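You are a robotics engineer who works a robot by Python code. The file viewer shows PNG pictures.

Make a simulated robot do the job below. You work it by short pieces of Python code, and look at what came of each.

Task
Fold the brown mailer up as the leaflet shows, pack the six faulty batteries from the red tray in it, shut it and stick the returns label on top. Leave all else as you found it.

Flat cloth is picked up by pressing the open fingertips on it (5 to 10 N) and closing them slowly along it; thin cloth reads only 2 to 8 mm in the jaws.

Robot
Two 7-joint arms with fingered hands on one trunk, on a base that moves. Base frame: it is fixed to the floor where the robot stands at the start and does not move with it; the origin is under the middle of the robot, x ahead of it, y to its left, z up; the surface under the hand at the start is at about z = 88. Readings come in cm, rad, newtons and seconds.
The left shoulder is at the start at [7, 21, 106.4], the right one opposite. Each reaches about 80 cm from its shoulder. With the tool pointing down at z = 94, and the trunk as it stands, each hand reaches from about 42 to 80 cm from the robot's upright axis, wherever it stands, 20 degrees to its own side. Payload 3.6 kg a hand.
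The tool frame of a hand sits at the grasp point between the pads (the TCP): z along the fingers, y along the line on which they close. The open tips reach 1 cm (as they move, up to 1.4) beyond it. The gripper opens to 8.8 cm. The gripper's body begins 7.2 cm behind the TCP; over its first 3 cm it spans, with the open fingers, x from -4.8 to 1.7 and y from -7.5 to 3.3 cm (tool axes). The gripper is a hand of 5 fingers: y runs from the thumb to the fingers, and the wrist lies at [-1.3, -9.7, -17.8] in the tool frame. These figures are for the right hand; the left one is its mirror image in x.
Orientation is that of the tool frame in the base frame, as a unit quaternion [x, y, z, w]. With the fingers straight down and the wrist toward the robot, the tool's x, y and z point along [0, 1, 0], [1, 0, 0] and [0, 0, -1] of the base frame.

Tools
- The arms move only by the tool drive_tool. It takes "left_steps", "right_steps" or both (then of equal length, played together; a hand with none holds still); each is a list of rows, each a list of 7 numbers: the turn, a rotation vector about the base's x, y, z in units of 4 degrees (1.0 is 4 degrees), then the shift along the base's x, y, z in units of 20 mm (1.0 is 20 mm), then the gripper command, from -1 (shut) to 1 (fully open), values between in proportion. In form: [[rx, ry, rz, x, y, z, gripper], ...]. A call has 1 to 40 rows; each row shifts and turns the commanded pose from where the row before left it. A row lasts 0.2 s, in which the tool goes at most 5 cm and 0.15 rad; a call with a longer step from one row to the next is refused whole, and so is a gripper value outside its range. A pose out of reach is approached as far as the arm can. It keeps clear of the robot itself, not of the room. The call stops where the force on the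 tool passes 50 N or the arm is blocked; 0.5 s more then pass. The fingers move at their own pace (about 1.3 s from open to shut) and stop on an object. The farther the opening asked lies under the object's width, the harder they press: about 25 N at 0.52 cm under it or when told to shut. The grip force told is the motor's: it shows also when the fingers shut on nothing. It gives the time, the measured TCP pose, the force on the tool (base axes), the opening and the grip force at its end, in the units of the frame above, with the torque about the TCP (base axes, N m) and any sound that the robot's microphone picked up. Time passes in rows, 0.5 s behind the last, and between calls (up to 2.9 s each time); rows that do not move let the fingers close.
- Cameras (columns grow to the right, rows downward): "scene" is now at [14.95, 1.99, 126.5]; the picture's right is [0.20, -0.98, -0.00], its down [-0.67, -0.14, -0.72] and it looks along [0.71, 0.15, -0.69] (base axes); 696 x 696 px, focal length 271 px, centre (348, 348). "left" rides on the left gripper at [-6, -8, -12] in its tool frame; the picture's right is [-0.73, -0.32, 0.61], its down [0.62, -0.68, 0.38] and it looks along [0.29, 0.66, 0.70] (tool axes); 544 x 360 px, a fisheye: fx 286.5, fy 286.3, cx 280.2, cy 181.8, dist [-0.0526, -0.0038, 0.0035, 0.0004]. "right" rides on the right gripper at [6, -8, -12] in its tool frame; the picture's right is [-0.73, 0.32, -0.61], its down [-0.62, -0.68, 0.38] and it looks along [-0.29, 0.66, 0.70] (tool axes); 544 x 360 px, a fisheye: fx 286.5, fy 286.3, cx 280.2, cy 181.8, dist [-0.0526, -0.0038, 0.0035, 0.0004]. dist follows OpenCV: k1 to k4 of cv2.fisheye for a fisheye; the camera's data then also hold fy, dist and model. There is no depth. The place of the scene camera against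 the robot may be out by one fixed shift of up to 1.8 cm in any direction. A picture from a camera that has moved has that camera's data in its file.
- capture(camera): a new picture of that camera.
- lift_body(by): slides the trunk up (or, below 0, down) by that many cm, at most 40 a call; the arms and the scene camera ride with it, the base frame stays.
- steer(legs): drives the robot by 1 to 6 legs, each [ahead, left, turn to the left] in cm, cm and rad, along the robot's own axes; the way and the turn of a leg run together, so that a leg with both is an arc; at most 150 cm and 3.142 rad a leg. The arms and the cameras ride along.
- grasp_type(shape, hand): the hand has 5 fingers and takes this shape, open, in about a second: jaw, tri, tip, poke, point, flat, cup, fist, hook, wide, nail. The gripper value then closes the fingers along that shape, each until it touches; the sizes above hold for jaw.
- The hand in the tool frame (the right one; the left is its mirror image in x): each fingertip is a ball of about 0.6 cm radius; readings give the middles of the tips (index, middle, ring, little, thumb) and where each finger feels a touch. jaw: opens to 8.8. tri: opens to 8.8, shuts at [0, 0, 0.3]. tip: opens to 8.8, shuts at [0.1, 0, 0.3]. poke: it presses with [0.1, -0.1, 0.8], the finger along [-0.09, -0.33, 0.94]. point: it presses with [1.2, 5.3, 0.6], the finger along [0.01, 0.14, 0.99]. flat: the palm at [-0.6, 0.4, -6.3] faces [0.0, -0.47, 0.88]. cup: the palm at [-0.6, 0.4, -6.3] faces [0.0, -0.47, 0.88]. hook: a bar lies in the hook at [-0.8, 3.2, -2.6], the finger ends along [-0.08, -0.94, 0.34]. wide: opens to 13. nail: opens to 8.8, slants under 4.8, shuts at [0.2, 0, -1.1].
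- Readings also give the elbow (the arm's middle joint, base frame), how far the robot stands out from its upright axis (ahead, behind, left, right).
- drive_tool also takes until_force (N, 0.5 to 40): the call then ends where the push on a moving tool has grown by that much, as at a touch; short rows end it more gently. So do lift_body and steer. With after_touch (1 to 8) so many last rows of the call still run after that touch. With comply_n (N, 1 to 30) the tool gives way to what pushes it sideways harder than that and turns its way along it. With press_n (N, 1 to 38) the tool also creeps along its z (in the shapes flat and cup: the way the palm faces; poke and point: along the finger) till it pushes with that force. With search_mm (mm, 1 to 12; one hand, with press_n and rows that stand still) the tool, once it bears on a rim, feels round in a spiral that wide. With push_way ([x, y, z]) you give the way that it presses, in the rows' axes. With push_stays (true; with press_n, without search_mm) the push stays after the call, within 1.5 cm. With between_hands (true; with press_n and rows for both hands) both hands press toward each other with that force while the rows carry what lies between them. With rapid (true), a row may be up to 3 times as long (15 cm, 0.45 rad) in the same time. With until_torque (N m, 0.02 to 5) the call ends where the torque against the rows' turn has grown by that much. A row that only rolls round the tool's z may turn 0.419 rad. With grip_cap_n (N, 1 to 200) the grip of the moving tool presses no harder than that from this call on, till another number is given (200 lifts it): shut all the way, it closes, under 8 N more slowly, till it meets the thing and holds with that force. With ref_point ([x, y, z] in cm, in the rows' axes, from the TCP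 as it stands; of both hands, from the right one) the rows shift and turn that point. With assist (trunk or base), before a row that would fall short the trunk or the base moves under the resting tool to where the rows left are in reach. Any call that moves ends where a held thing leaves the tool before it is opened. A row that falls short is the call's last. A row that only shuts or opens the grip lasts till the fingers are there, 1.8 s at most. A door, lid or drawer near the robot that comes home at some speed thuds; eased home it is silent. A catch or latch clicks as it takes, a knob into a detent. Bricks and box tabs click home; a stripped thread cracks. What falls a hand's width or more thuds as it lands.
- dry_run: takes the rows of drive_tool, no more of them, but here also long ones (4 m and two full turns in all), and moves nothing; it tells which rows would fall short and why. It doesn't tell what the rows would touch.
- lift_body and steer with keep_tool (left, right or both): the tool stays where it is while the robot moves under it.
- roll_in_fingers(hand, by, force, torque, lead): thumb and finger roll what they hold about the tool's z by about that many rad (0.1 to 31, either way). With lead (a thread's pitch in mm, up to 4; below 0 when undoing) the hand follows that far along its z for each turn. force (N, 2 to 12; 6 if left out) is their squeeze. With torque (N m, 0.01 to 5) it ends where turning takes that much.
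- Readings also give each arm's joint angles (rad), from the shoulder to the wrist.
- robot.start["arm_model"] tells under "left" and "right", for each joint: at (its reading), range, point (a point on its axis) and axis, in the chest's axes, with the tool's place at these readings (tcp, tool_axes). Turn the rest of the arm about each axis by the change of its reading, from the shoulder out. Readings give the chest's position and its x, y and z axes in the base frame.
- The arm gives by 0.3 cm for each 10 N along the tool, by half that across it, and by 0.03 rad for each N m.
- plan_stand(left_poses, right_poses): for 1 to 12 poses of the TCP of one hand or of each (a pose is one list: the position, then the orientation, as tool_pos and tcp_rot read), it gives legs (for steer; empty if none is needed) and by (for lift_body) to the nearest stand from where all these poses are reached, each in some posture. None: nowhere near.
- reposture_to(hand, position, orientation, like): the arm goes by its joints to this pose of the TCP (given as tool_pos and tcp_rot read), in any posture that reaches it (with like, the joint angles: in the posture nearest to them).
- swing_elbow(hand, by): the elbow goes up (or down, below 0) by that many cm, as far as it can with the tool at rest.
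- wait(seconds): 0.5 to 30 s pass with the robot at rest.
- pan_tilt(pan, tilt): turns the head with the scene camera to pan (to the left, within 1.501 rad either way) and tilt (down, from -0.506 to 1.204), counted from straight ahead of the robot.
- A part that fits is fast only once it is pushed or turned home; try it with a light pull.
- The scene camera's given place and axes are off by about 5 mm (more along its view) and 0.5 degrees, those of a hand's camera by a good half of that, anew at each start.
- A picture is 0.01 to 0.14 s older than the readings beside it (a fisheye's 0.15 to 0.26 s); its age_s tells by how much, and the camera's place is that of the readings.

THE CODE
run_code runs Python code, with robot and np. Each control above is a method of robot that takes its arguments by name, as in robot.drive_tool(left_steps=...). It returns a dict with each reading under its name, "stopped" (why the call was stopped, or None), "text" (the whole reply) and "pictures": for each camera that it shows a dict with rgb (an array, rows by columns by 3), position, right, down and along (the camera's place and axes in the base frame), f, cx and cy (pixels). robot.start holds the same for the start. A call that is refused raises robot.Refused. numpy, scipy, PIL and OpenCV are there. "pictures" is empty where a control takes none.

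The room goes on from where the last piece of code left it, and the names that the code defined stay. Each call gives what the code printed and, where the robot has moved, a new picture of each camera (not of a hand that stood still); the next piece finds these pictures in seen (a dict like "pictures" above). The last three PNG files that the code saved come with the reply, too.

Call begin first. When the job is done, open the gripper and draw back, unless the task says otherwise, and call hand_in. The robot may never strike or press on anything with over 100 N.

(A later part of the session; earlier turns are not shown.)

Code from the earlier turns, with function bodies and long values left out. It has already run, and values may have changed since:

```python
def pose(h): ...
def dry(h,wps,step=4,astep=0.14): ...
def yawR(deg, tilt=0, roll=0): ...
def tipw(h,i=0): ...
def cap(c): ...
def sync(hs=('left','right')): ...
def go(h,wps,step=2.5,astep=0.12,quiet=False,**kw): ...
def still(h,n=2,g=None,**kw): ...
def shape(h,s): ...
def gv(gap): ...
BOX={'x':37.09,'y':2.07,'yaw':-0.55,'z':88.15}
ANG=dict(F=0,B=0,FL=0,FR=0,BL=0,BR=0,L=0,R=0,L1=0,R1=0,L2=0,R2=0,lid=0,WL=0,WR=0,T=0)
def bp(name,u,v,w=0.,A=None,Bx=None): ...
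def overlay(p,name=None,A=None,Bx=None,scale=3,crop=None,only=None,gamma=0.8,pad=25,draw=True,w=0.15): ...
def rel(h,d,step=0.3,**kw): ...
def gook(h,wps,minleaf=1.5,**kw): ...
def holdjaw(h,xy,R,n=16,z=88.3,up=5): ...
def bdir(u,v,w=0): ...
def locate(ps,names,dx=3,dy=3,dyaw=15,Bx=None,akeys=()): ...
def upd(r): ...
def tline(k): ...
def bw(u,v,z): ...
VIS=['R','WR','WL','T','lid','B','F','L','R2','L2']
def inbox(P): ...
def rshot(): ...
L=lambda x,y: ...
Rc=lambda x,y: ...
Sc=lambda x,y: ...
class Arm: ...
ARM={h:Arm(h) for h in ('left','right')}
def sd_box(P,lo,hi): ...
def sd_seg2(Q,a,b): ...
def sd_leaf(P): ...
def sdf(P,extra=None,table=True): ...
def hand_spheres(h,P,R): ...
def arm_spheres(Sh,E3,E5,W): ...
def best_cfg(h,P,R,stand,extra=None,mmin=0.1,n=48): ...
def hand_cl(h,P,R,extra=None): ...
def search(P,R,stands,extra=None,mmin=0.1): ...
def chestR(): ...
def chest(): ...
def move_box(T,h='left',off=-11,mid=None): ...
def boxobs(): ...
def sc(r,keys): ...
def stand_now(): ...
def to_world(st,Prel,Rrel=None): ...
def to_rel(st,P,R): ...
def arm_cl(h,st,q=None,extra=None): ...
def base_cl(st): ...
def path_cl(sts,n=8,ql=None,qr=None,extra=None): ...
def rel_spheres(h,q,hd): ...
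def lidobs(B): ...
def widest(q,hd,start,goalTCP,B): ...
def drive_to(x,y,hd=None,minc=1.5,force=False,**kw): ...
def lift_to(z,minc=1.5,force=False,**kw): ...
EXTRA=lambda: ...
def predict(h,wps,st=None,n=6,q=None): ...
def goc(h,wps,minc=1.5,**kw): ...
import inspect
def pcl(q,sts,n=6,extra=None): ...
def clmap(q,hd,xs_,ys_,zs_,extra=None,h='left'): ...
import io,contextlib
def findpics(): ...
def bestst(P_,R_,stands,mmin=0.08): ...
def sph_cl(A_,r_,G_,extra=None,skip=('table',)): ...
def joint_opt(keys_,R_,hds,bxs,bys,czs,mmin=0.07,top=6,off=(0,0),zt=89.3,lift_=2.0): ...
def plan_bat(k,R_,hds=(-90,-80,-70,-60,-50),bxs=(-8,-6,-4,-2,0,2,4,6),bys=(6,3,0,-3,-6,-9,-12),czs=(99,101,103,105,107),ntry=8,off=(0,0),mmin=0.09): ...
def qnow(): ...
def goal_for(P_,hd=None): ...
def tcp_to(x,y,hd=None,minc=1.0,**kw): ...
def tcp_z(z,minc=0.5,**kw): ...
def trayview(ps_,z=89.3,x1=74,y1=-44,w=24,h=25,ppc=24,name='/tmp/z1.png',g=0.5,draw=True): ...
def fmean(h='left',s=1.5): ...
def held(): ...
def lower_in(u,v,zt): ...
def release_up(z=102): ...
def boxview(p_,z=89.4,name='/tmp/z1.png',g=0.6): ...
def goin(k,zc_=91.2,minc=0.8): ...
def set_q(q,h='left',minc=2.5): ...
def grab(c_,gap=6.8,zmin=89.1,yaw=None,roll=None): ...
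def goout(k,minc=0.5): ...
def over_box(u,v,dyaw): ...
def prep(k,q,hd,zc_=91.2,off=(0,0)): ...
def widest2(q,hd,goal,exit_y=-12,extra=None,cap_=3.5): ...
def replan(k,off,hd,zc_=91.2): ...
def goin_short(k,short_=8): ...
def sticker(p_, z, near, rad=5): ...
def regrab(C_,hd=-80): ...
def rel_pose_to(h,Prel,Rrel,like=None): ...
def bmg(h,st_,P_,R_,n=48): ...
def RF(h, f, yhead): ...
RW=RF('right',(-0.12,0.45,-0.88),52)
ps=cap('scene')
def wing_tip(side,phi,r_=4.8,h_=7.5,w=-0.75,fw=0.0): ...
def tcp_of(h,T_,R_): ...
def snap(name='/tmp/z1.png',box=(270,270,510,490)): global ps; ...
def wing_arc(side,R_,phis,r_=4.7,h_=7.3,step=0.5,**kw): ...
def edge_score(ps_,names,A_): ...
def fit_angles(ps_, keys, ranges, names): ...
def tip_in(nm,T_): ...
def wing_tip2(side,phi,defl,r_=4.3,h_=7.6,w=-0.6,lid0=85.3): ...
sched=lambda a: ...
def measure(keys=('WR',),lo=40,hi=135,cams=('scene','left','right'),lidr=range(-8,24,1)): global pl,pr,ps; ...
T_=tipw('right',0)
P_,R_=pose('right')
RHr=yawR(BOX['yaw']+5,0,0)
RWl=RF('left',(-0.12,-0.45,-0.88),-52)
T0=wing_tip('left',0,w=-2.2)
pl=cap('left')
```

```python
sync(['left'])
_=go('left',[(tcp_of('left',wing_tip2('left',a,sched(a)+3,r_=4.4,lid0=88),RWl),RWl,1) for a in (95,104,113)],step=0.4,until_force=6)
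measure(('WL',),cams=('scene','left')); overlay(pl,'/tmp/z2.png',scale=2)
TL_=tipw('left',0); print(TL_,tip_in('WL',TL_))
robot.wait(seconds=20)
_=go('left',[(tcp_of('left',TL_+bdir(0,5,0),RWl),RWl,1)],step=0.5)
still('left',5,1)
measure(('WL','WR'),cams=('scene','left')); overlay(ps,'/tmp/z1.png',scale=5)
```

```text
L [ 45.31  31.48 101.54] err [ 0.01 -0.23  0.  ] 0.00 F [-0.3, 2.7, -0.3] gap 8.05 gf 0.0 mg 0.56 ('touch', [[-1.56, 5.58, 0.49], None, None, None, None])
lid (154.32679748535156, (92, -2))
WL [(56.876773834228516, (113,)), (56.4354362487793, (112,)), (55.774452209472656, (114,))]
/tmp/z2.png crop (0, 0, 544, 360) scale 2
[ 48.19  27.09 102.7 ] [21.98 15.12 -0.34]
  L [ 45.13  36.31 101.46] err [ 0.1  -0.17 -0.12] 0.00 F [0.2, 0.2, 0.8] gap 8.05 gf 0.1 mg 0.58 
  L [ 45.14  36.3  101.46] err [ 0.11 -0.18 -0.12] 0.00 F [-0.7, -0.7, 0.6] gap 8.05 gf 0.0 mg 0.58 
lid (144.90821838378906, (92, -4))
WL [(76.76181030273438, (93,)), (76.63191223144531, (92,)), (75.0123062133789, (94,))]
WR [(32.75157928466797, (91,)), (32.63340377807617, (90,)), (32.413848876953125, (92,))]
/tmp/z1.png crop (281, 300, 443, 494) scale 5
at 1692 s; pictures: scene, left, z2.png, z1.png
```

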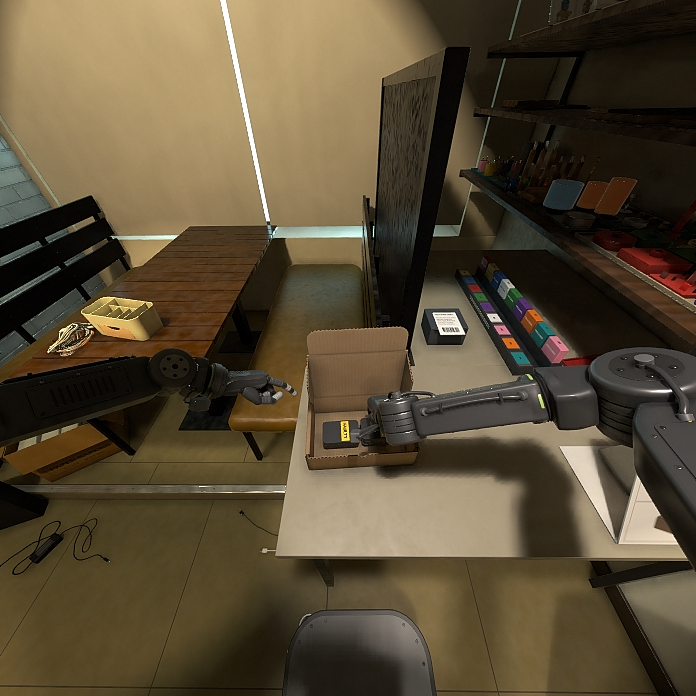

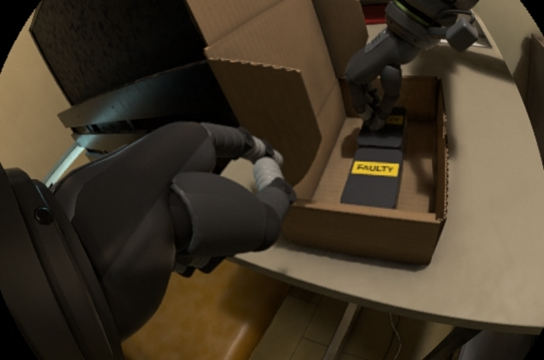

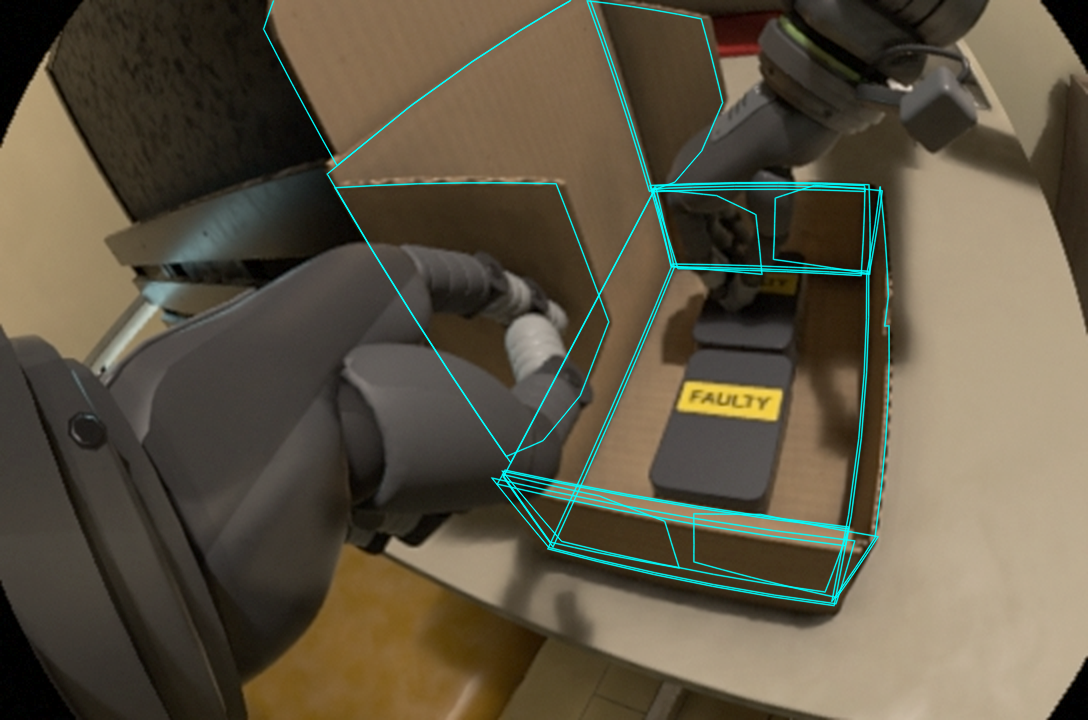

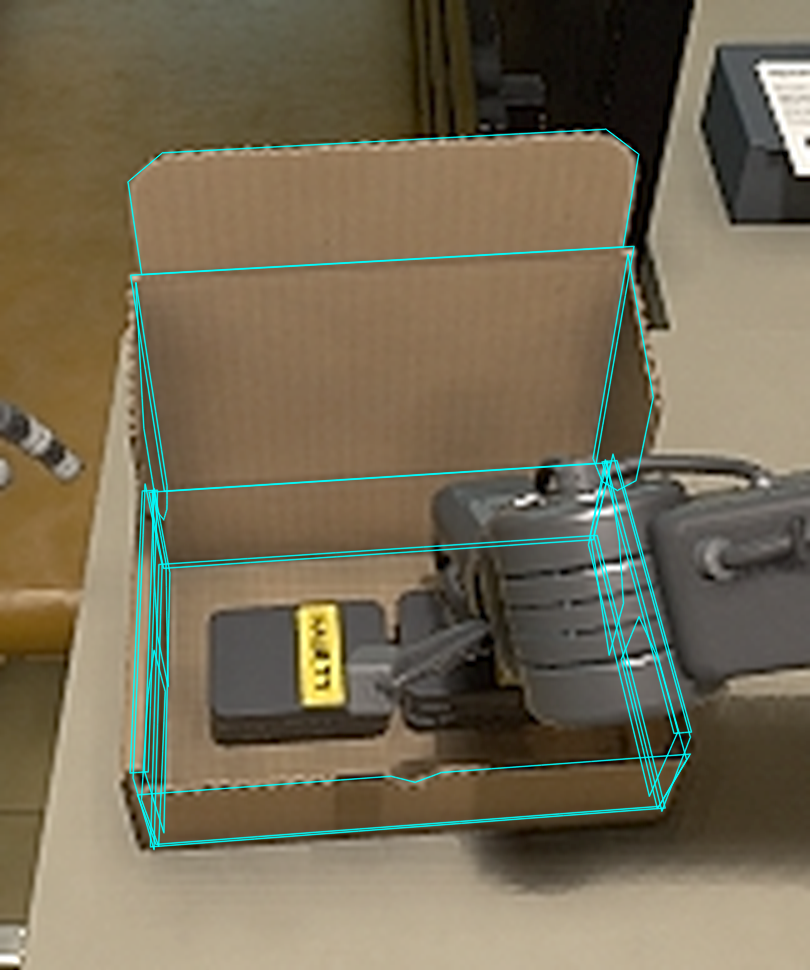

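```python
rel('right',(0,0,2),1); sync(['right'])
P_,R_=pose('right'); _=gook('right',[(bw(-2,-3.6,101),R_,-1),(bw(-7,-5,104),R_,-1),(bw(-5,-20,108),yawR(25,10,10),-1)],step=2)
P_,R_=pose('left'); _=go('left',[(P_+[-3,5,8],R_,1)],step=2)
shape('left','tri')
ps=cap('scene'); pl=cap('left'); pr=cap('right'); locate([ps,pl,pr],VIS,dx=1,dy=1,dyaw=3,akeys=('F','B','lid','WL','WR','T')); print(BOX)
def flap_pt(phi,thl,r_=4.5,v=0,w=0,Bn=91):
    A_=dict(ANG); A_.update(B=Bn,lid=90+thl-Bn,T=phi); return bp('T',28.975+r_,v,w,A_)
th0=ANG['B']+ANG['lid']-90; print(th0,flap_pt(0,th0),flap_pt(0,th0,6.375))
Rf=lambda t: yawR(BOX['yaw'],t,0)
Pf=flap_pt(0,th0,4.8,w=-0.15)
print(predict('left',[(Pf+[0,0,6],Rf(0),0),(Pf,Rf(0),0)]+[(flap_pt(a,-a*0.12,4.8),Rf(a*0.76),0) for a in (30,60,100)]))
_=gook('left',[(np.array([48,32,122.]),yawR(-15,5,-8),gv(4)),(Pf+[0,0,6],Rf(0),gv(4))],step=2)
pl=cap('left'); overlay(pl,'/tmp/z2.png',scale=2)
```

```text
R [45.79 13.95 94.27] err [-0.04 -0.01 -0.65] 0.01 F [-0.2, -0.2, 0.2] gap 0.01 gf 25.3 mg 0.31 
  R [ 42.13  -2.79 107.87] err [ 0.1  -0.04 -0.13] 0.00 F [-0.4, -0.3, -0.3] gap 0.01 gf 24.3 mg 0.29 
  L [ 42.4   40.84 109.4 ] err [ 0.17 -0.29 -0.09] 0.00 F [0.0, -0.1, -0.8] gap 8.05 gf 0.1 mg 0.63 
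grid (np.float32(1.6596178), {'x': 45.75, 'y': 17.53, 'yaw': 3.63})
fit {'x': 45.57, 'y': 17.78, 'yaw': 2.96} {'F': 85.2, 'B': 91.2, 'lid': -2.9, 'WL': 89.8, 'WR': 86.7, 'T': -3.9} 3.133
{'x': 45.57, 'y': 17.78, 'yaw': 2.96, 'z': 88.15}
-1.7000000000000028 [ 53.43  18.19 114.19] [ 53.48  18.19 116.06]
[((-0.4, 'lid'), 0.17, [30.0, 45.0, 142.0]), ((-1.8, 'lid'), 0.18, [31.0, 45.0, 138.0]), ((-1.7, 'lid'), 0.11, [31.0, 44.0, 140.0]), ((-1.6, 'lid'), 0.0, [21.0, 43.0, 105.0]), ((-0.8, 'lid'), 0.12, [18.0, 44.0, 103.0])]
  L [ 53.7   18.02 120.3 ] err [ 0.12 -0.17 -0.19] 0.01 F [-0.4, 1.1, -0.5] gap 3.96 gf 0.0 mg 0.20 
/tmp/z2.png crop (0, 0, 544, 360) scale 2
at 1705 s; pictures: scene, right, left, z2.png
```

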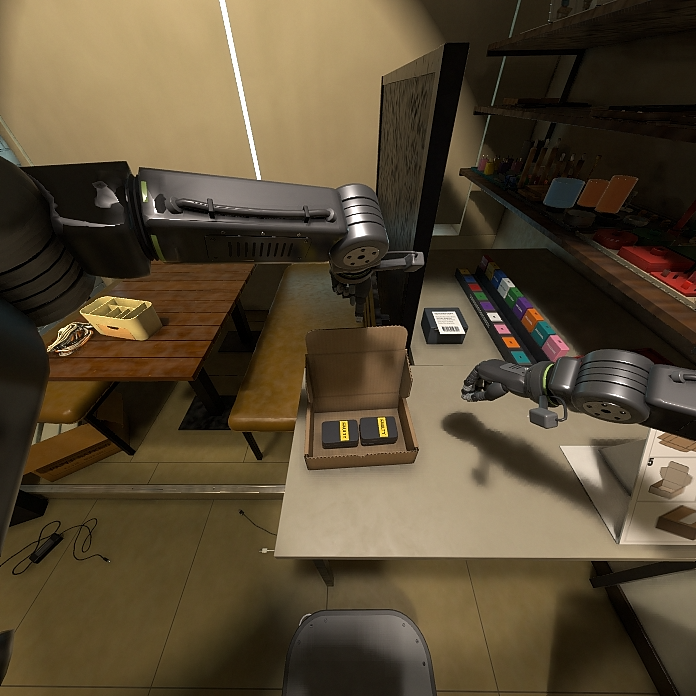

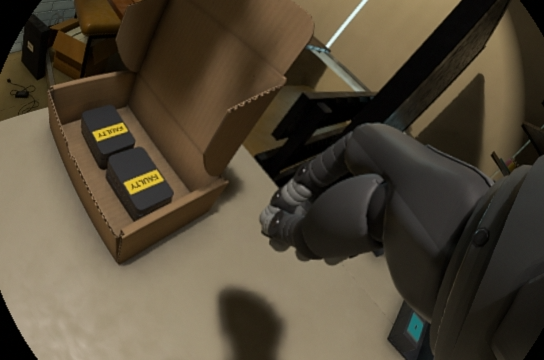

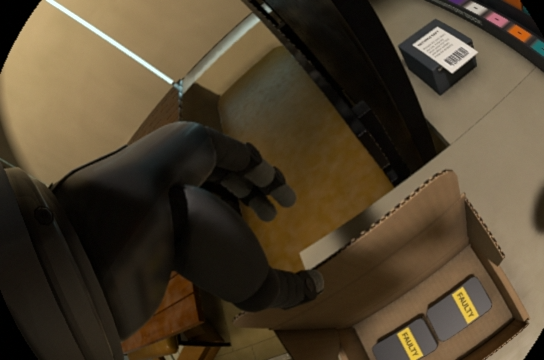

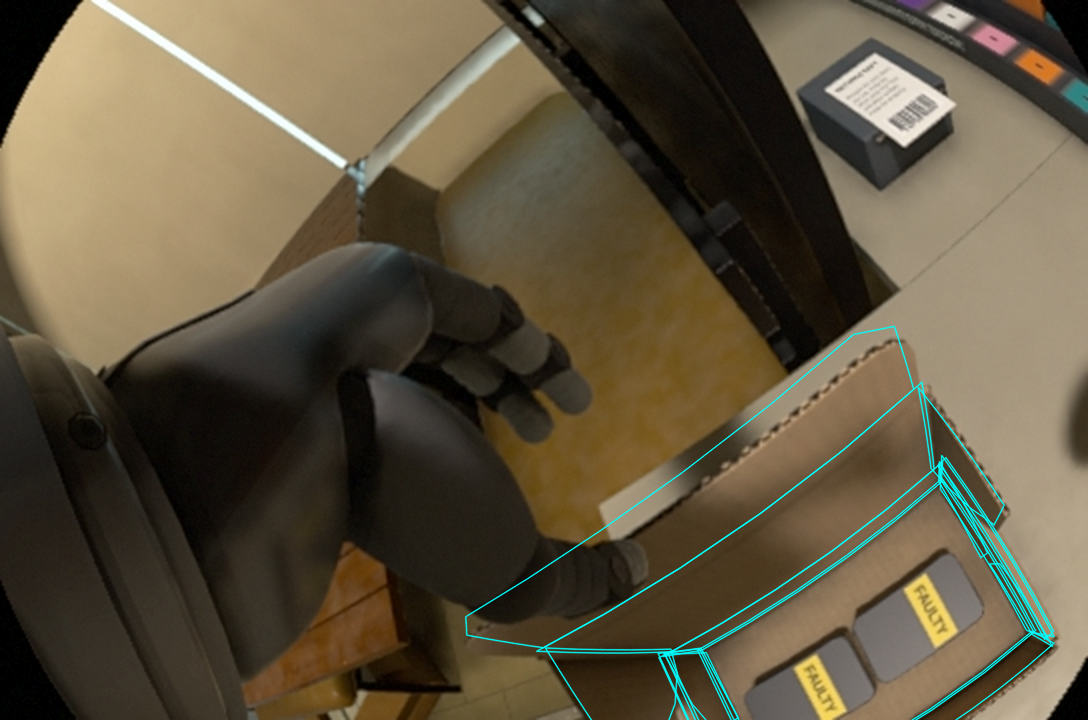

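```python
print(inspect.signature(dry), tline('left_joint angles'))
ANG['T']=2
def flap_wps(phis,back=0.2,lag=0.12,r_=4.6):
    out=[]
    for a in phis:
        thl=th0+np.interp(a,[0,12,40,100],[0,5,0,-back*100])
        al=a+thl; out.append((flap_pt(a,thl,r_,w=-0.15),Rf(al-np.interp(a,[0,12,60,100],[th0,0,lag*60,lag*100])),-1))
    return out
wp=flap_wps([2,12,25,40,55,70,85,100])
print([(np.round(w[0],1).tolist(),round(float(np.degrees(np.arccos(-w[1].as_matrix()[2,2]))))) for w in wp])
for st_ in [stand_now(),(-4.3,18.4,0,120),(-12,18.4,0,122),(-12,8,0,122),(-12,8,0,130),(-12,0,0,126),(-12,18,-20,124)]:
    print(st_,[bmg('left',st_,w[0],w[1])[0] for w in wp[::2]+wp[-1:]],[bmg('left',st_,w[0],w[1])[2][2] for w in (wp[0],wp[3],wp[-1]) if bmg('left',st_,w[0],w[1])[2] is not None])
```

```text
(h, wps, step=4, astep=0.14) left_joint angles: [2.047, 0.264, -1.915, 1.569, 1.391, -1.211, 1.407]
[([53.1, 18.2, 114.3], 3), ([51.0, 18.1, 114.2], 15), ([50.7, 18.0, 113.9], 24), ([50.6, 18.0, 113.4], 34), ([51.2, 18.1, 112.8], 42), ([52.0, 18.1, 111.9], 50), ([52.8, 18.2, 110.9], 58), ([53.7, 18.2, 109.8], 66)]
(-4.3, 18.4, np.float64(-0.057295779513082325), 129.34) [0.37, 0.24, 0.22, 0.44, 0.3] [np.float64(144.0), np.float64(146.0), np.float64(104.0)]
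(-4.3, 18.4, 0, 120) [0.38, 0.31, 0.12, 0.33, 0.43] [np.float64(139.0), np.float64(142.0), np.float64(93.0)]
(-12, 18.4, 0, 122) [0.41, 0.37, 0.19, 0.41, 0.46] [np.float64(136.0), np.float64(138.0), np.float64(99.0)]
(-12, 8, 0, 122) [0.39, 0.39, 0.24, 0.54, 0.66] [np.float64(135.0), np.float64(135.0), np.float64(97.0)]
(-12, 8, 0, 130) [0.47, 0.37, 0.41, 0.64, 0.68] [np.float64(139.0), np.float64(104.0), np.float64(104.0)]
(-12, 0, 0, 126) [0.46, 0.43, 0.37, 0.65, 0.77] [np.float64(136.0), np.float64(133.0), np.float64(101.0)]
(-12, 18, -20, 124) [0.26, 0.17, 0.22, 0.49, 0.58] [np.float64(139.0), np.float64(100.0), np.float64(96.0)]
at 1705 s; pictures: none, as the robot has not moved
```

```python
print(dry('left',[(wp[0][0],wp[0][1],0)]+wp[1:]))
def mgmat(h,st_,wps,n=36):
    for P_,R_,_ in wps:
        Pr_,Rr_=to_rel(st_,np.array(P_,float),R_); o_=ARM[h].ikall(Pr_,Rr_,n=n)
        Q_=o_['Q']; m_=(Q_[:,5]<0)&(Q_[:,0]>0)&(Q_[:,2]<0.5)
        E_=o_['E'][m_]; mg=o_['mg'][m_]; o2=np.argsort(-E_[:,2])
        print(' '.join('%d:%.2f'%(E_[i,2]+st_[3],mg[i]) for i in o2 if mg[i]>0 and E_[i,1]*(1 if h=='left' else -1)>12))
for st_ in [stand_now(),(-12,4,0,128)]:
    print(st_); mgmat('left',st_,wp[::2]+wp[-1:])
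```

```text
left hand would fall short: row 11, 12, 13, 14, 15 (row 11: joint 3, 6 at its end (1 is at the shoulder); short by 0.5 cm and 0.07 rad; another posture of the arm reaches the last pose; with assist the robot looks for a place from which the rows are in reach)
left fingertips at the last pose, as now bent (base frame): [[55.2, 17.3, 111.9], [55.1, 18.8, 111.9], [49.3, 19.9, 111.0], [48.7, 20.8, 111.1], [53.1, 17.9, 107.2]]
{'stopped': None, 'text': 'left hand would fall short: row 11, 12, 13, 14, 15 (row 11: joint 3, 6 at its end (1 is at the shoulder); short by 0.5 cm and 0.07 rad; another posture of the arm reaches the last pose; with assist the robot looks for a place from which the rows are in reach)\nleft fingertips at the last pose, as now bent (base frame): [[55.2, 17.3, 111.9], [55.1, 18.8, 111.9], [49.3, 19.9, 111.0], [48.7, 20.8, 111.1], [53.1, 17.9, 107.2]]', 'left hand would fall short': 'row 11, 12, 13, 14, 15 (row 11: joint 3, 6 at its end (1 is at the shoulder); short by 0.5 cm and 0.07 rad; another posture of the arm reaches the last pose; with assist the robot looks for a place from which the rows are in reach)', 'left fingertips at the last pose, as now bent (base frame)': [[55.2, 17.3, 111.9], [55.1, 18.8, 111.9], [49.3, 19.9, 111.0], [48.7, 20.8, 111.1], [53.1, 17.9, 107.2]], 'pictures': {}}
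(-4.3, 18.4, np.float64(-0.057295779513082325), 129.34)
149:0.02 147:0.14 145:0.27 143:0.40 140:0.28 137:0.16 133:0.05
149:0.03 147:0.13 145:0.24 142:0.16 139:0.06
103:0.08 101:0.17 101:0.21
106:0.10 104:0.21 102:0.32 101:0.44 100:0.35 100:0.24
107:0.09 105:0.21 103:0.33 101:0.46 100:0.43 100:0.22 100:0.33
(-12, 4, 0, 128)
143:0.05 141:0.21 139:0.38 136:0.42 133:0.31 130:0.20 127:0.10 124:0.01
142:0.09 139:0.25 136:0.39 132:0.31 129:0.24 125:0.17 121:0.11 117:0.05 114:0.01 105:0.03
139:0.05 136:0.20 133:0.21 129:0.20 125:0.19 122:0.19 118:0.20 114:0.22 111:0.24 108:0.26 105:0.29 103:0.32 102:0.36 101:0.14 101:0.40 101:0.28
131:0.00 128:0.04 124:0.09 121:0.15 117:0.22 114:0.29 111:0.37 108:0.46 105:0.55 103:0.63 101:0.66 100:0.15 100:0.54 99:0.28 99:0.41
121:0.06 118:0.14 115:0.23 112:0.33 109:0.43 106:0.54 104:0.65 102:0.74 100:0.63 100:0.14 99:0.51 99:0.26 99:0.39
at 1705 s; pictures: scene
```

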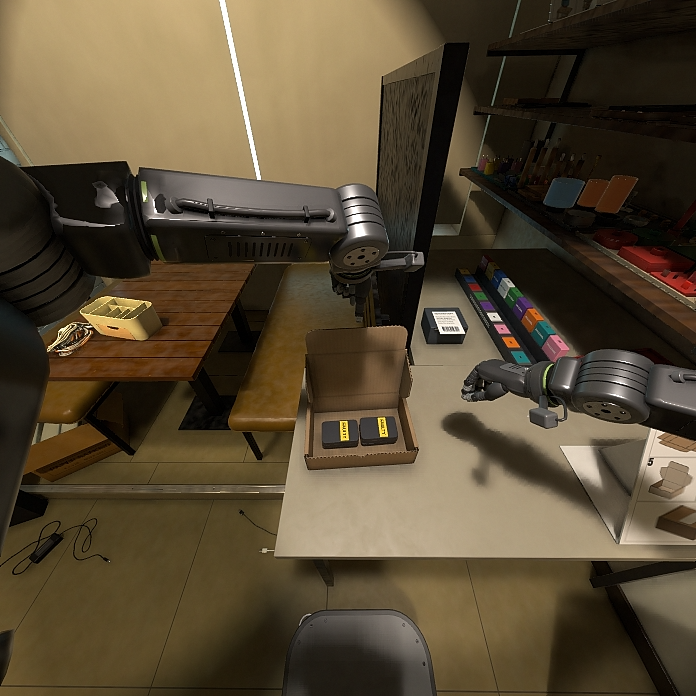

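```python
for ro_ in (-20,-35):
    Rf=lambda t: yawR(BOX['yaw'],t,ro_)
    wp=flap_wps([2,12,25,40,55,70,85,100])
    print(ro_); mgmat('left',stand_now(),wp[::2]+wp[-1:])
    with contextlib.redirect_stdout(io.StringIO()): d_=dry('left',[(wp[0][0]+[0,0,6],wp[0][1],0),(wp[0][0],wp[0][1],0)]+wp[1:])
    print(d_['text'])
```

```text
-20
147:0.07 145:0.20 142:0.34 139:0.50 136:0.48 132:0.36 128:0.25 125:0.14 121:0.04
147:0.03 145:0.14 142:0.27 138:0.34 135:0.28 131:0.22 127:0.17 122:0.12 118:0.08 115:0.04 111:0.01 103:0.01
141:0.08 138:0.07 135:0.07 131:0.08 127:0.09 123:0.11 119:0.13 115:0.17 112:0.20 108:0.24 105:0.29 103:0.33 101:0.38 100:0.42 100:0.15 100:0.29
122:0.04 118:0.12 115:0.21 111:0.31 108:0.41 106:0.51 103:0.59 101:0.59 100:0.54 100:0.17 99:0.42 99:0.30
119:0.05 116:0.15 113:0.26 109:0.37 107:0.49 104:0.62 102:0.71 101:0.62 100:0.15 100:0.51 99:0.28 99:0.40
every row is in reach
left fingertips at the last pose, as now bent (base frame): [[55.0, 17.3, 112.0], [55.4, 18.7, 111.8], [50.1, 21.3, 110.6], [49.8, 22.5, 110.6], [53.1, 17.8, 107.2]]
-35
146:0.01 144:0.14 141:0.29 138:0.46 134:0.65 130:0.62 127:0.51 123:0.40 119:0.30 116:0.20 113:0.11 110:0.02
143:0.03 140:0.20 137:0.36 133:0.45 129:0.45 125:0.45 121:0.43 117:0.39 113:0.36 110:0.32 107:0.28 105:0.25 103:0.22 102:0.13 102:0.19 102:0.17
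139:0.03 136:0.16 133:0.28 129:0.33 126:0.38 122:0.43 118:0.46 114:0.46 110:0.46 107:0.46 105:0.46 102:0.46 101:0.46 100:0.18 100:0.45 100:0.32
130:0.05 127:0.13 124:0.23 121:0.33 117:0.43 114:0.54 111:0.62 108:0.62 105:0.62 103:0.62 101:0.62 100:0.56 100:0.17 99:0.44 99:0.31
124:0.10 121:0.20 118:0.32 115:0.44 112:0.56 109:0.69 106:0.75 104:0.75 102:0.74 101:0.64 100:0.15 100:0.53 99:0.28 99:0.41
every row is in reach
left fingertips at the last pose, as now bent (base frame): [[54.8, 17.3, 112.1], [55.5, 18.6, 111.7], [51.0, 22.2, 110.1], [51.0, 23.4, 110.0], [53.0, 17.8, 107.2]]
at 1705 s; pictures: scene
```

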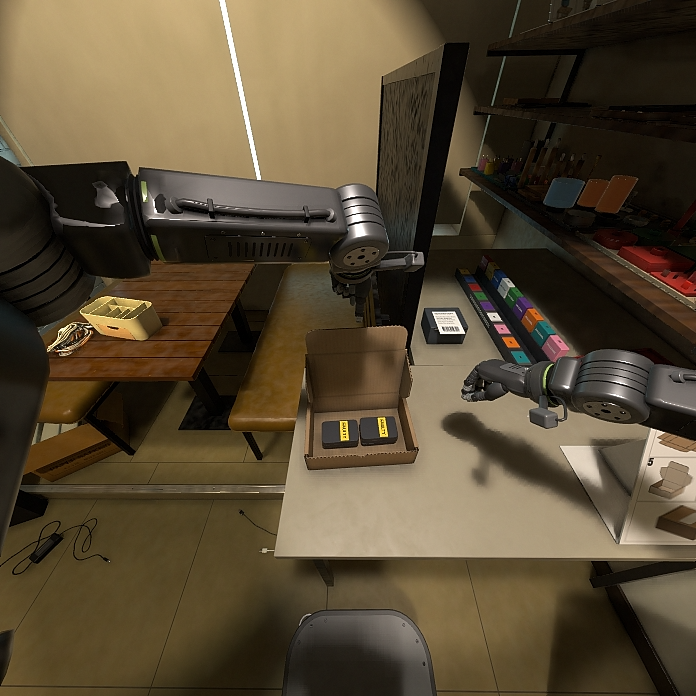

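```python
Rf=lambda t: yawR(BOX['yaw'],t,-24)
wp=flap_wps([3,12,25,40,55,70,85,100],r_=4.85)
sync(['left'])
_=gook('left',[(wp[0][0]+[0,0,5],wp[0][1],gv(4))],step=1.5)
_=go('left',[(wp[0][0],wp[0][1],gv(4))],step=0.6,until_force=4)
still('left',6,-1,grip_cap_n=22)
with contextlib.redirect_stdout(io.StringIO()): d_=dry('left',wp[1:])
print(d_['text'][:200]); print([np.round(tipw('left',i),2) for i in (0,1,4)])
pr=cap('right'); snap(box=(260,220,500,480))
```

```text
L [ 52.95  18.08 119.66] err [ 0.04 -0.08  0.11] 0.01 F [0.9, -0.2, -0.5] gap 3.96 gf 0.1 mg 0.49 
  EXTRA {'stopped in row 9 (left hand)': "the force on the tool changed by as much as was asked; the commanded pose now lies on the row's line, as far along as the tool got"}
STOPPED: stopped in row 9 (left hand): the force on the tool changed by as much as was asked; the commanded pose now lies on the row's line, as far along as the tool got
  L [ 52.95  18.12 114.69] err [0. 0. 0.] 0.00 F [0.8, 0.4, 0.1] gap 3.96 gf 0.1 mg 0.51 ('touch', [None, None, [2.58, 0.44, -2.56], None, None])
  L [ 52.86  18.02 114.87] err [-0.09 -0.1   0.18] 0.00 F [0.3, -1.0, 0.8] gap 0.0 gf 21.9 mg 0.51 ('touch', [[-0.85, -0.15, 0.27], [0.8, -0.14, 0.33], None, None, [-0.09, -0.45, 0.16]])
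every row is in reach
left fingertips at the last pose, as now bent (base frame): [[53.6, 17.3, 110.1], [54.0, 18.8, 109.9], [49.3, 22.1, 111.1], [49.3, 23.2, 111.3], [53.3, 18.1, 109.2]]
[array([ 53.15,  17.16, 114.84]), array([ 53.06,  18.57, 114.22]), array([ 52.1 ,  17.93, 114.67])]
at 1713 s; pictures: scene, left, z1.png
```

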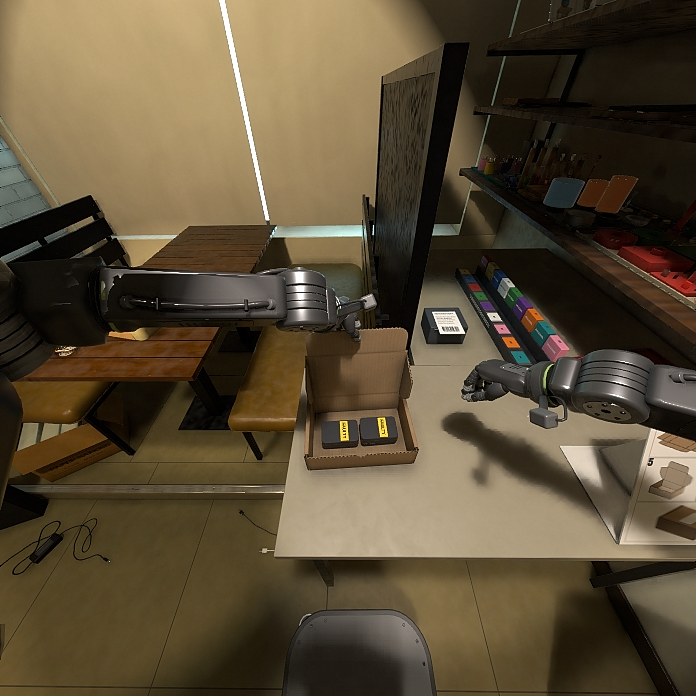

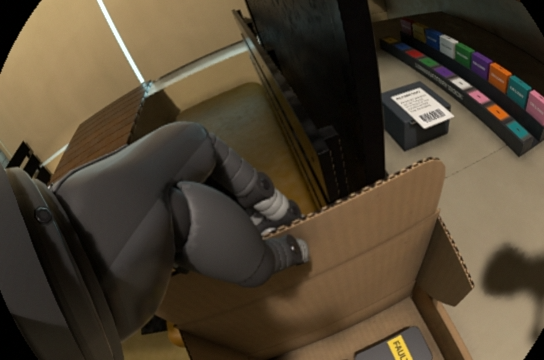

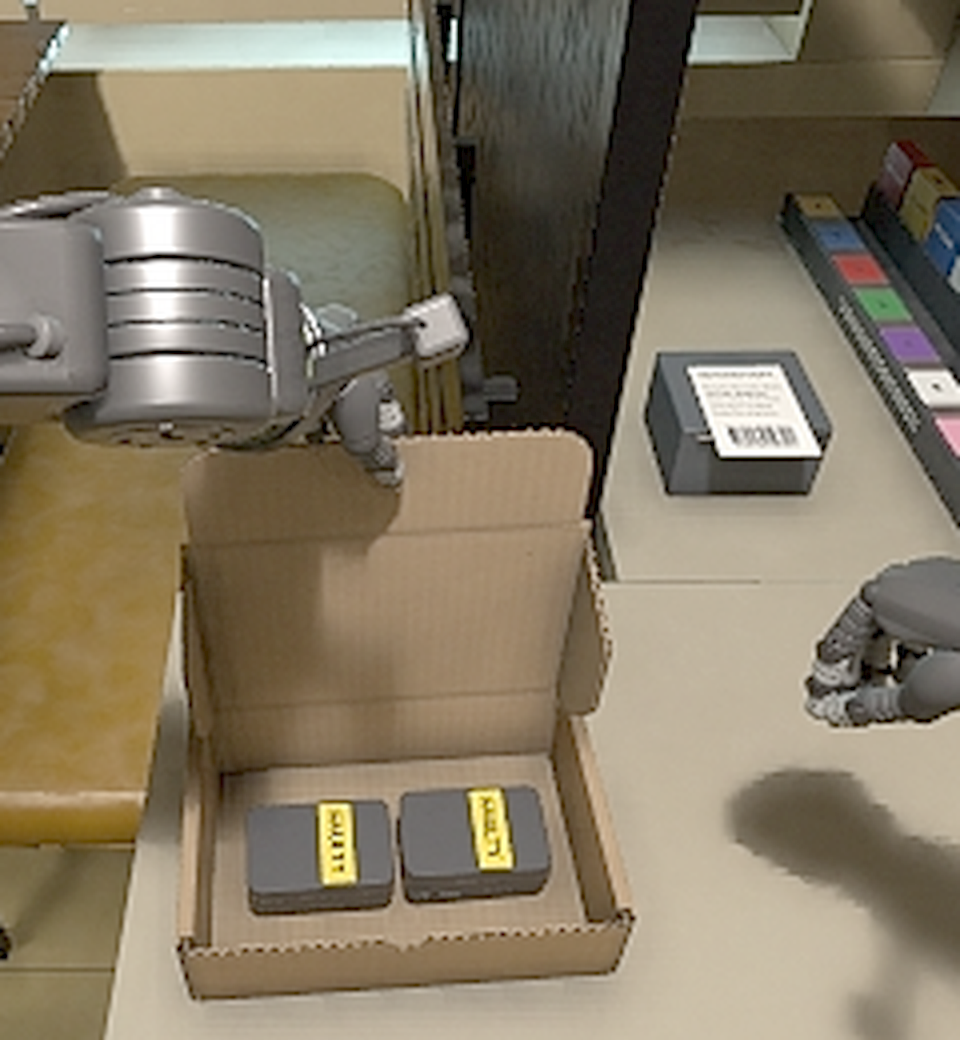

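```python
sync(['left'])
wp=flap_wps([12,25,35,45],r_=5.05)
_=go('left',wp,step=0.4,astep=0.05,until_force=20)
pr=cap('right'); snap(box=(260,240,500,480))
print(fit_angles([ps,pr],['B','lid'],[(84,86,88,90,92),range(-20,24,1)],['lid','WL','WR']))
```

```text
L [ 50.15  18.06 114.29] err [-0.32  0.03  0.74] 0.01 F [-2.1, -0.3, 15.2] gap 0.0 gf 21.5 mg 0.18 ('touch', [[-0.89, 0.16, 0.32], [0.7, -0.09, 0.32], None, None, [-0.08, -0.33, 0.29]])
[(160.3921356201172, (92, 2)), (159.29066467285156, (92, 1)), (157.5755615234375, (90, 5))]
at 1716 s; pictures: scene, left, z1.png
```

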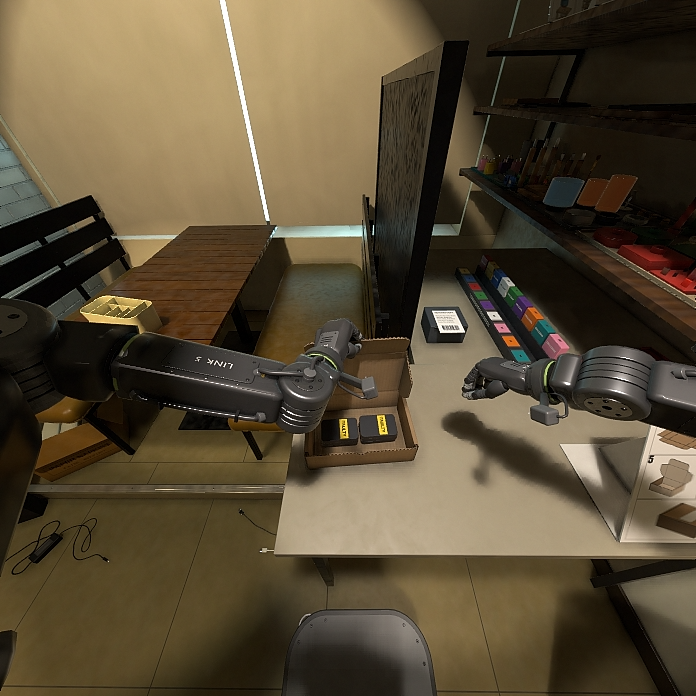

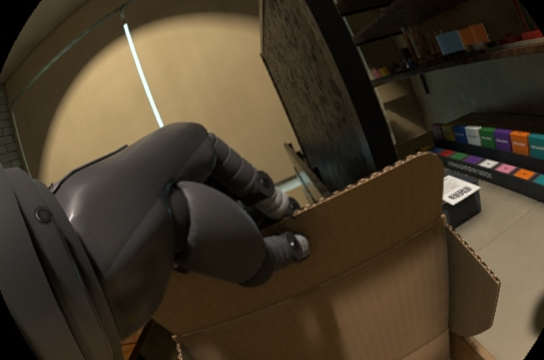

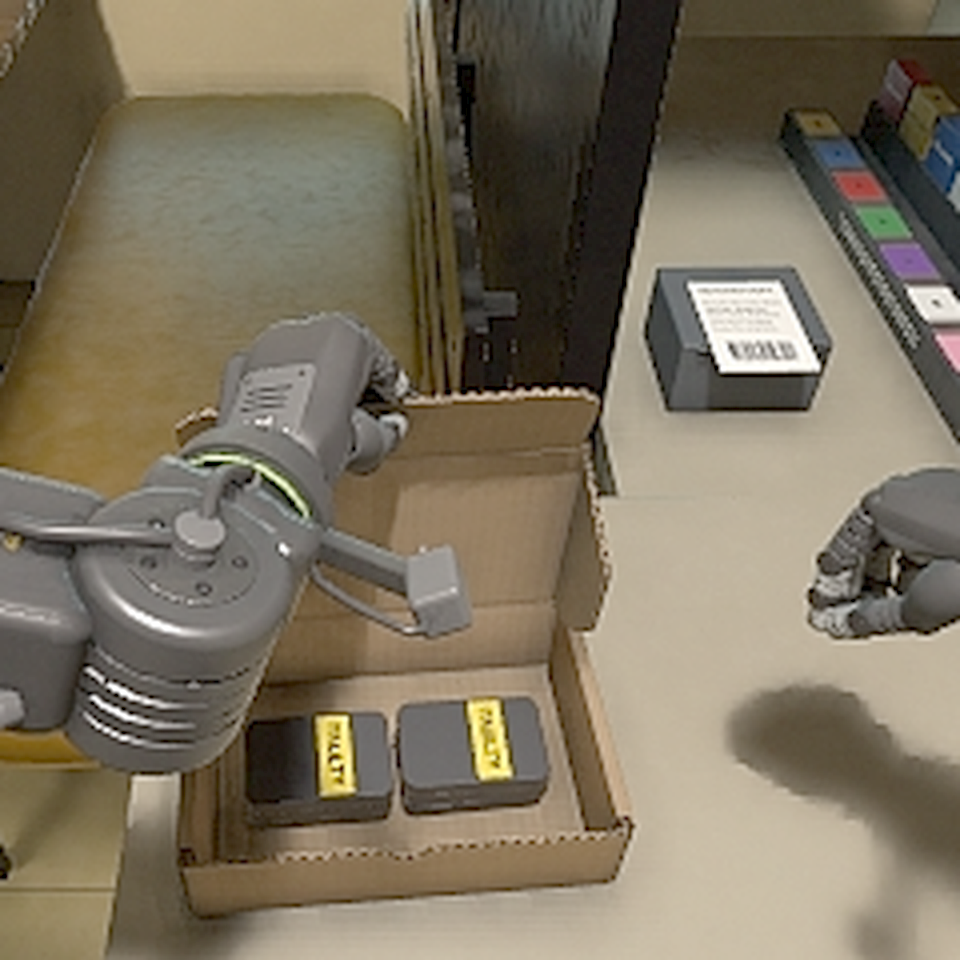

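```python
wp=flap_wps([55,62,70],r_=5.05)
_=go('left',wp,step=0.25,astep=0.04,until_force=12)
pr=cap('right'); snap(box=(260,240,500,480))
f_=fit_angles([ps,pr],['B','lid'],[(84,86,88,90,92),range(-24,24,1)],['lid','WL','WR']); print(f_)
ANG.update(B=f_[0][1][0],lid=f_[0][1][1]); pl=cap('left')
print(fit_angles([ps,pr,pl],['T'],[range(0,110,2)],['T']))
```

```text
L [ 51.41  18.16 112.63] err [-0.18  0.07  0.45] 0.01 F [-0.7, -0.9, 10.1] gap 0.0 gf 22.2 mg 0.10 ('touch', [[-0.89, 0.03, 0.43], [0.64, 0.1, 0.32], None, None, [-0.29, -0.35, 0.25]])
[(189.91200256347656, (88, -7)), (188.89215087890625, (88, -6)), (188.15316772460938, (86, -3))]
[(49.55559158325195, (60,)), (48.121517181396484, (64,)), (47.807987213134766, (62,))]
at 1719 s; pictures: scene, left, z1.png
```

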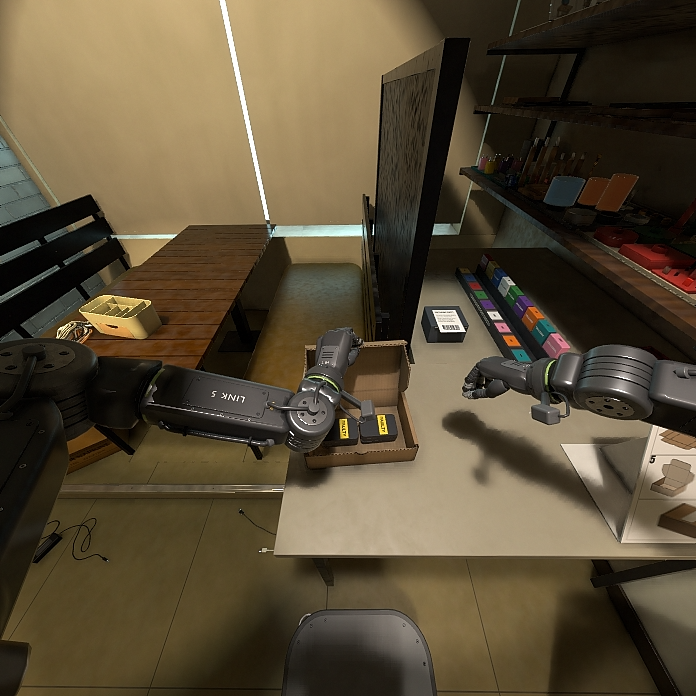

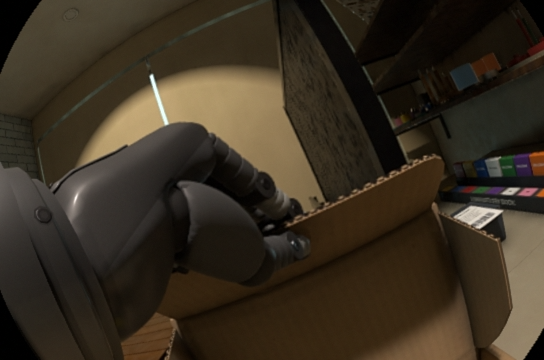

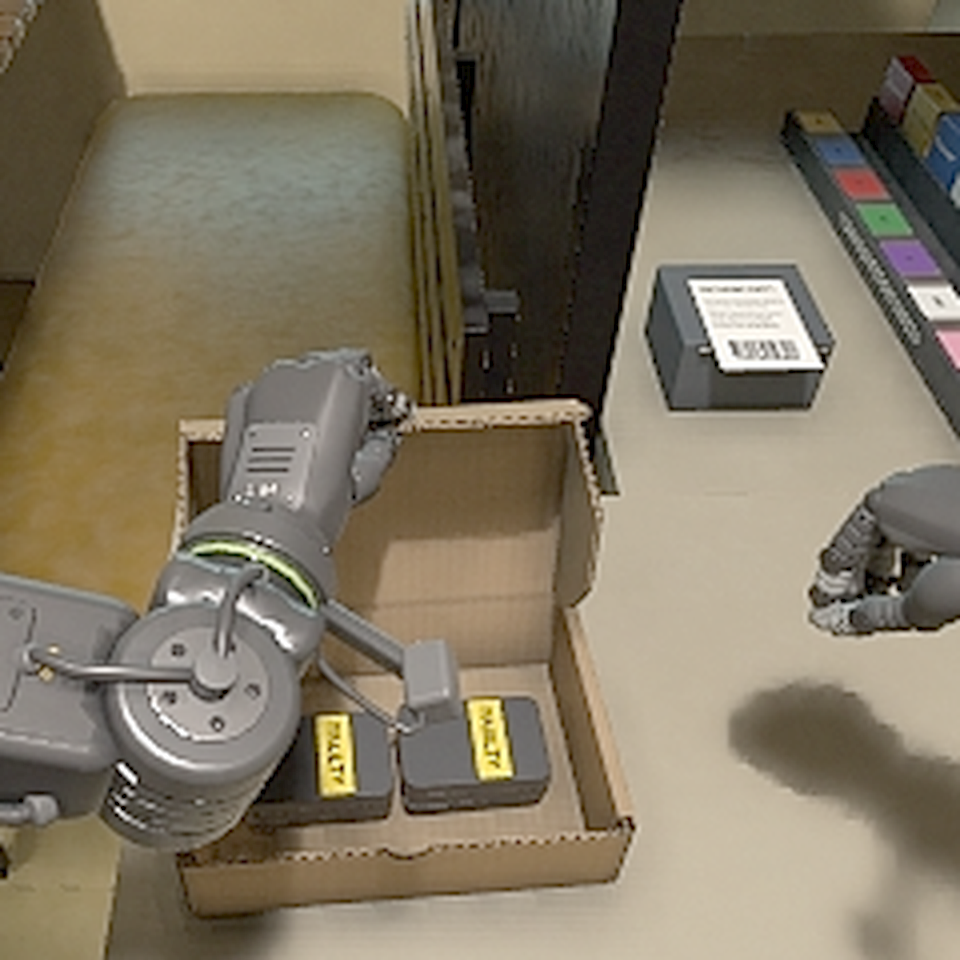

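```python
print(tline('left_elbow'))
r=robot.swing_elbow(hand='left',by=-9); upd(r); print(tline('left_elbow'),tline('left_joint angles'),tline('left_wrist_force'),pose('left')[0])
wp=flap_wps([80,90,100],r_=5.05)
_=go('left',wp,step=0.4,astep=0.05,until_force=10)
pr=cap('right'); snap(box=(260,240,500,480)); pl=cap('left')
f_=fit_angles([ps,pr],['B','lid'],[(82,84,86,88,90,92),range(-28,24,1)],['lid','WL','WR']); print(f_)
ANG.update(B=f_[0][1][0],lid=f_[0][1][1])
print(fit_angles([ps,pr,pl],['T'],[range(40,130,2)],['T']))
```

```text
left_elbow: [30.17, 52.87, 125.78]
left_elbow: [27.02, 54.55, 117.19] left_joint angles: [1.11, 0.611, -1.534, 2.077, -0.442, -1.176, 1.857] left_wrist_force: [-0.4, -1.1, 7.6] [ 51.41  18.14 112.63]
  L [ 53.07  18.28 110.23] err [-0.24  0.1   0.39] 0.01 F [-0.6, -0.1, 7.4] gap 0.0 gf 21.8 mg 0.29 ('touch', [[-0.98, -0.08, 0.42], [0.51, 0.08, 0.46], None, None, [-0.28, -0.35, 0.1]])
[(211.4640655517578, (84, -11)), (210.8450927734375, (86, -14)), (210.01902770996094, (84, -10))]
[(78.38491821289062, (96,)), (77.49810791015625, (98,)), (67.10211944580078, (94,))]
at 1722 s; pictures: scene, left, z1.png
```

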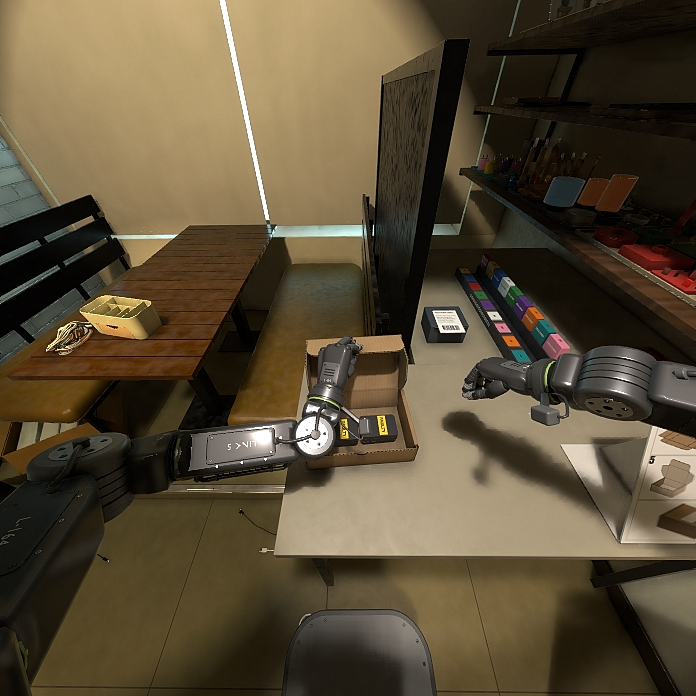

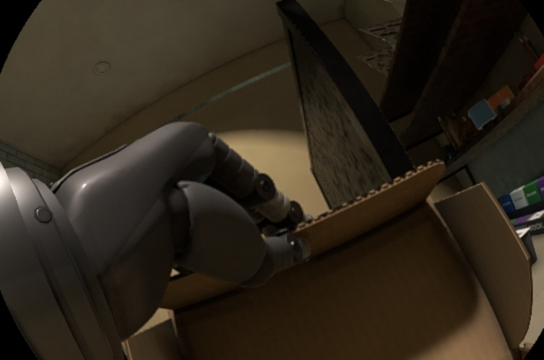

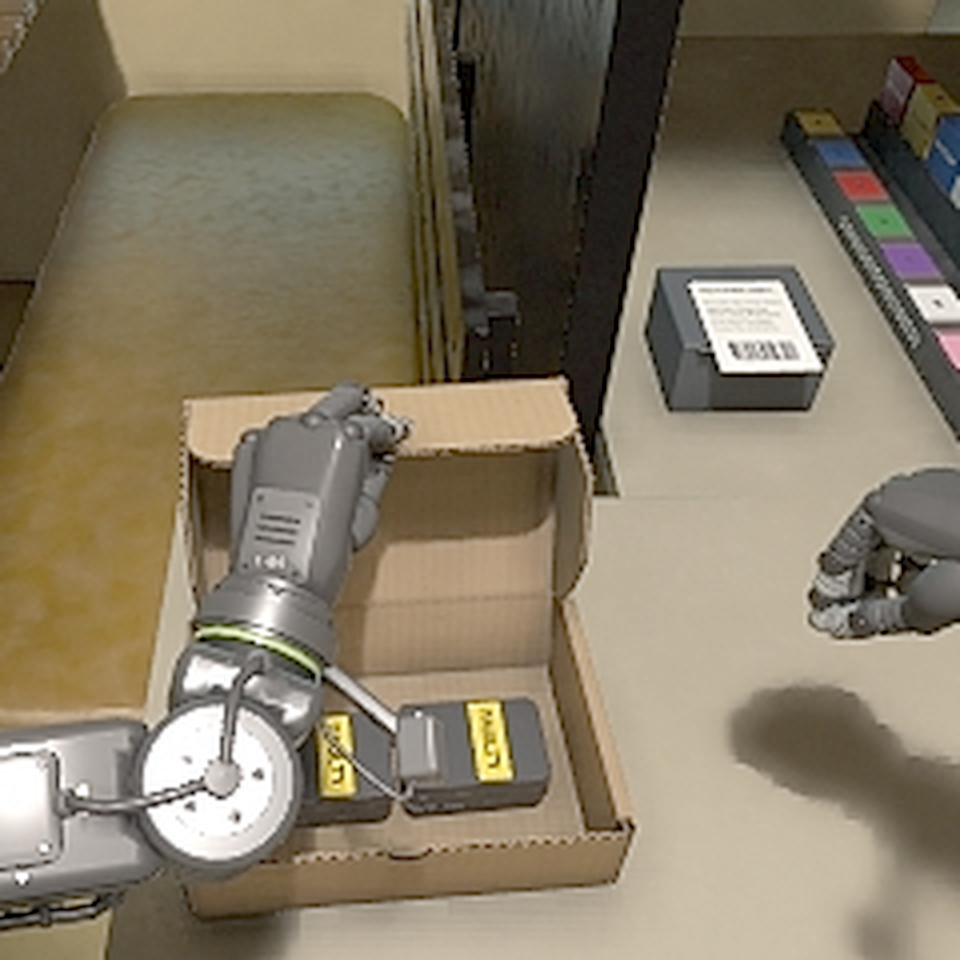

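```python
wp=flap_wps([88,76],r_=5.05,back=0.1)
_=go('left',wp,step=0.6,astep=0.08)
still('left',4,gv(4.5))
P_,R_=pose('left'); _=go('left',[(P_+R_.apply([0,0,-6]),R_,gv(4.5))],step=1)
ps=cap('scene'); pr=cap('right'); pl=cap('left')
f_=fit_angles([ps,pr,pl],['B','lid'],[(82,84,86,88,90,92),range(-20,20,1)],['lid','WL','WR']); print(f_)
ANG.update(B=f_[0][1][0],lid=f_[0][1][1])
f_=fit_angles([ps,pr,pl],['T'],[range(40,130,1)],['T']); print(f_); ANG['T']=f_[0][1][0]
overlay(pr,'/tmp/z2.png',scale=2); overlay(ps,'/tmp/z1.png',scale=5)
```

```text
L [ 50.16  18.24 111.72] err [-0.01  0.22  0.15] 0.01 F [0.1, 0.0, 2.8] gap 0.0 gf 22.4 mg 0.23 ('touch', [[-0.98, 0.06, 0.42], [0.78, 0.01, 0.36], None, None, [-0.16, -0.31, 0.12]])
  L [ 50.14  18.22 111.72] err [-0.03  0.2   0.15] 0.01 F [-0.9, -1.0, -0.2] gap 4.56 gf 0.0 mg 0.23 ('touch', [None, None, [2.69, 1.01, -2.46], None, None])
  L [ 45.31  20.55 114.66] err [-0.03  0.11  0.11] 0.01 F [-0.3, 0.1, 0.4] gap 4.56 gf 0.0 mg 0.20 
[(258.27996826171875, (86, -3)), (258.15313720703125, (84, 0)), (256.9263916015625, (86, -4))]
[(103.26274871826172, (64,)), (100.8301773071289, (65,)), (96.0394058227539, (63,))]
/tmp/z2.png crop (0, 0, 544, 360) scale 2
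/tmp/z1.png crop (278, 316, 442, 493) scale 5
at 1729 s; pictures: scene, left, z2.png, z1.png
```

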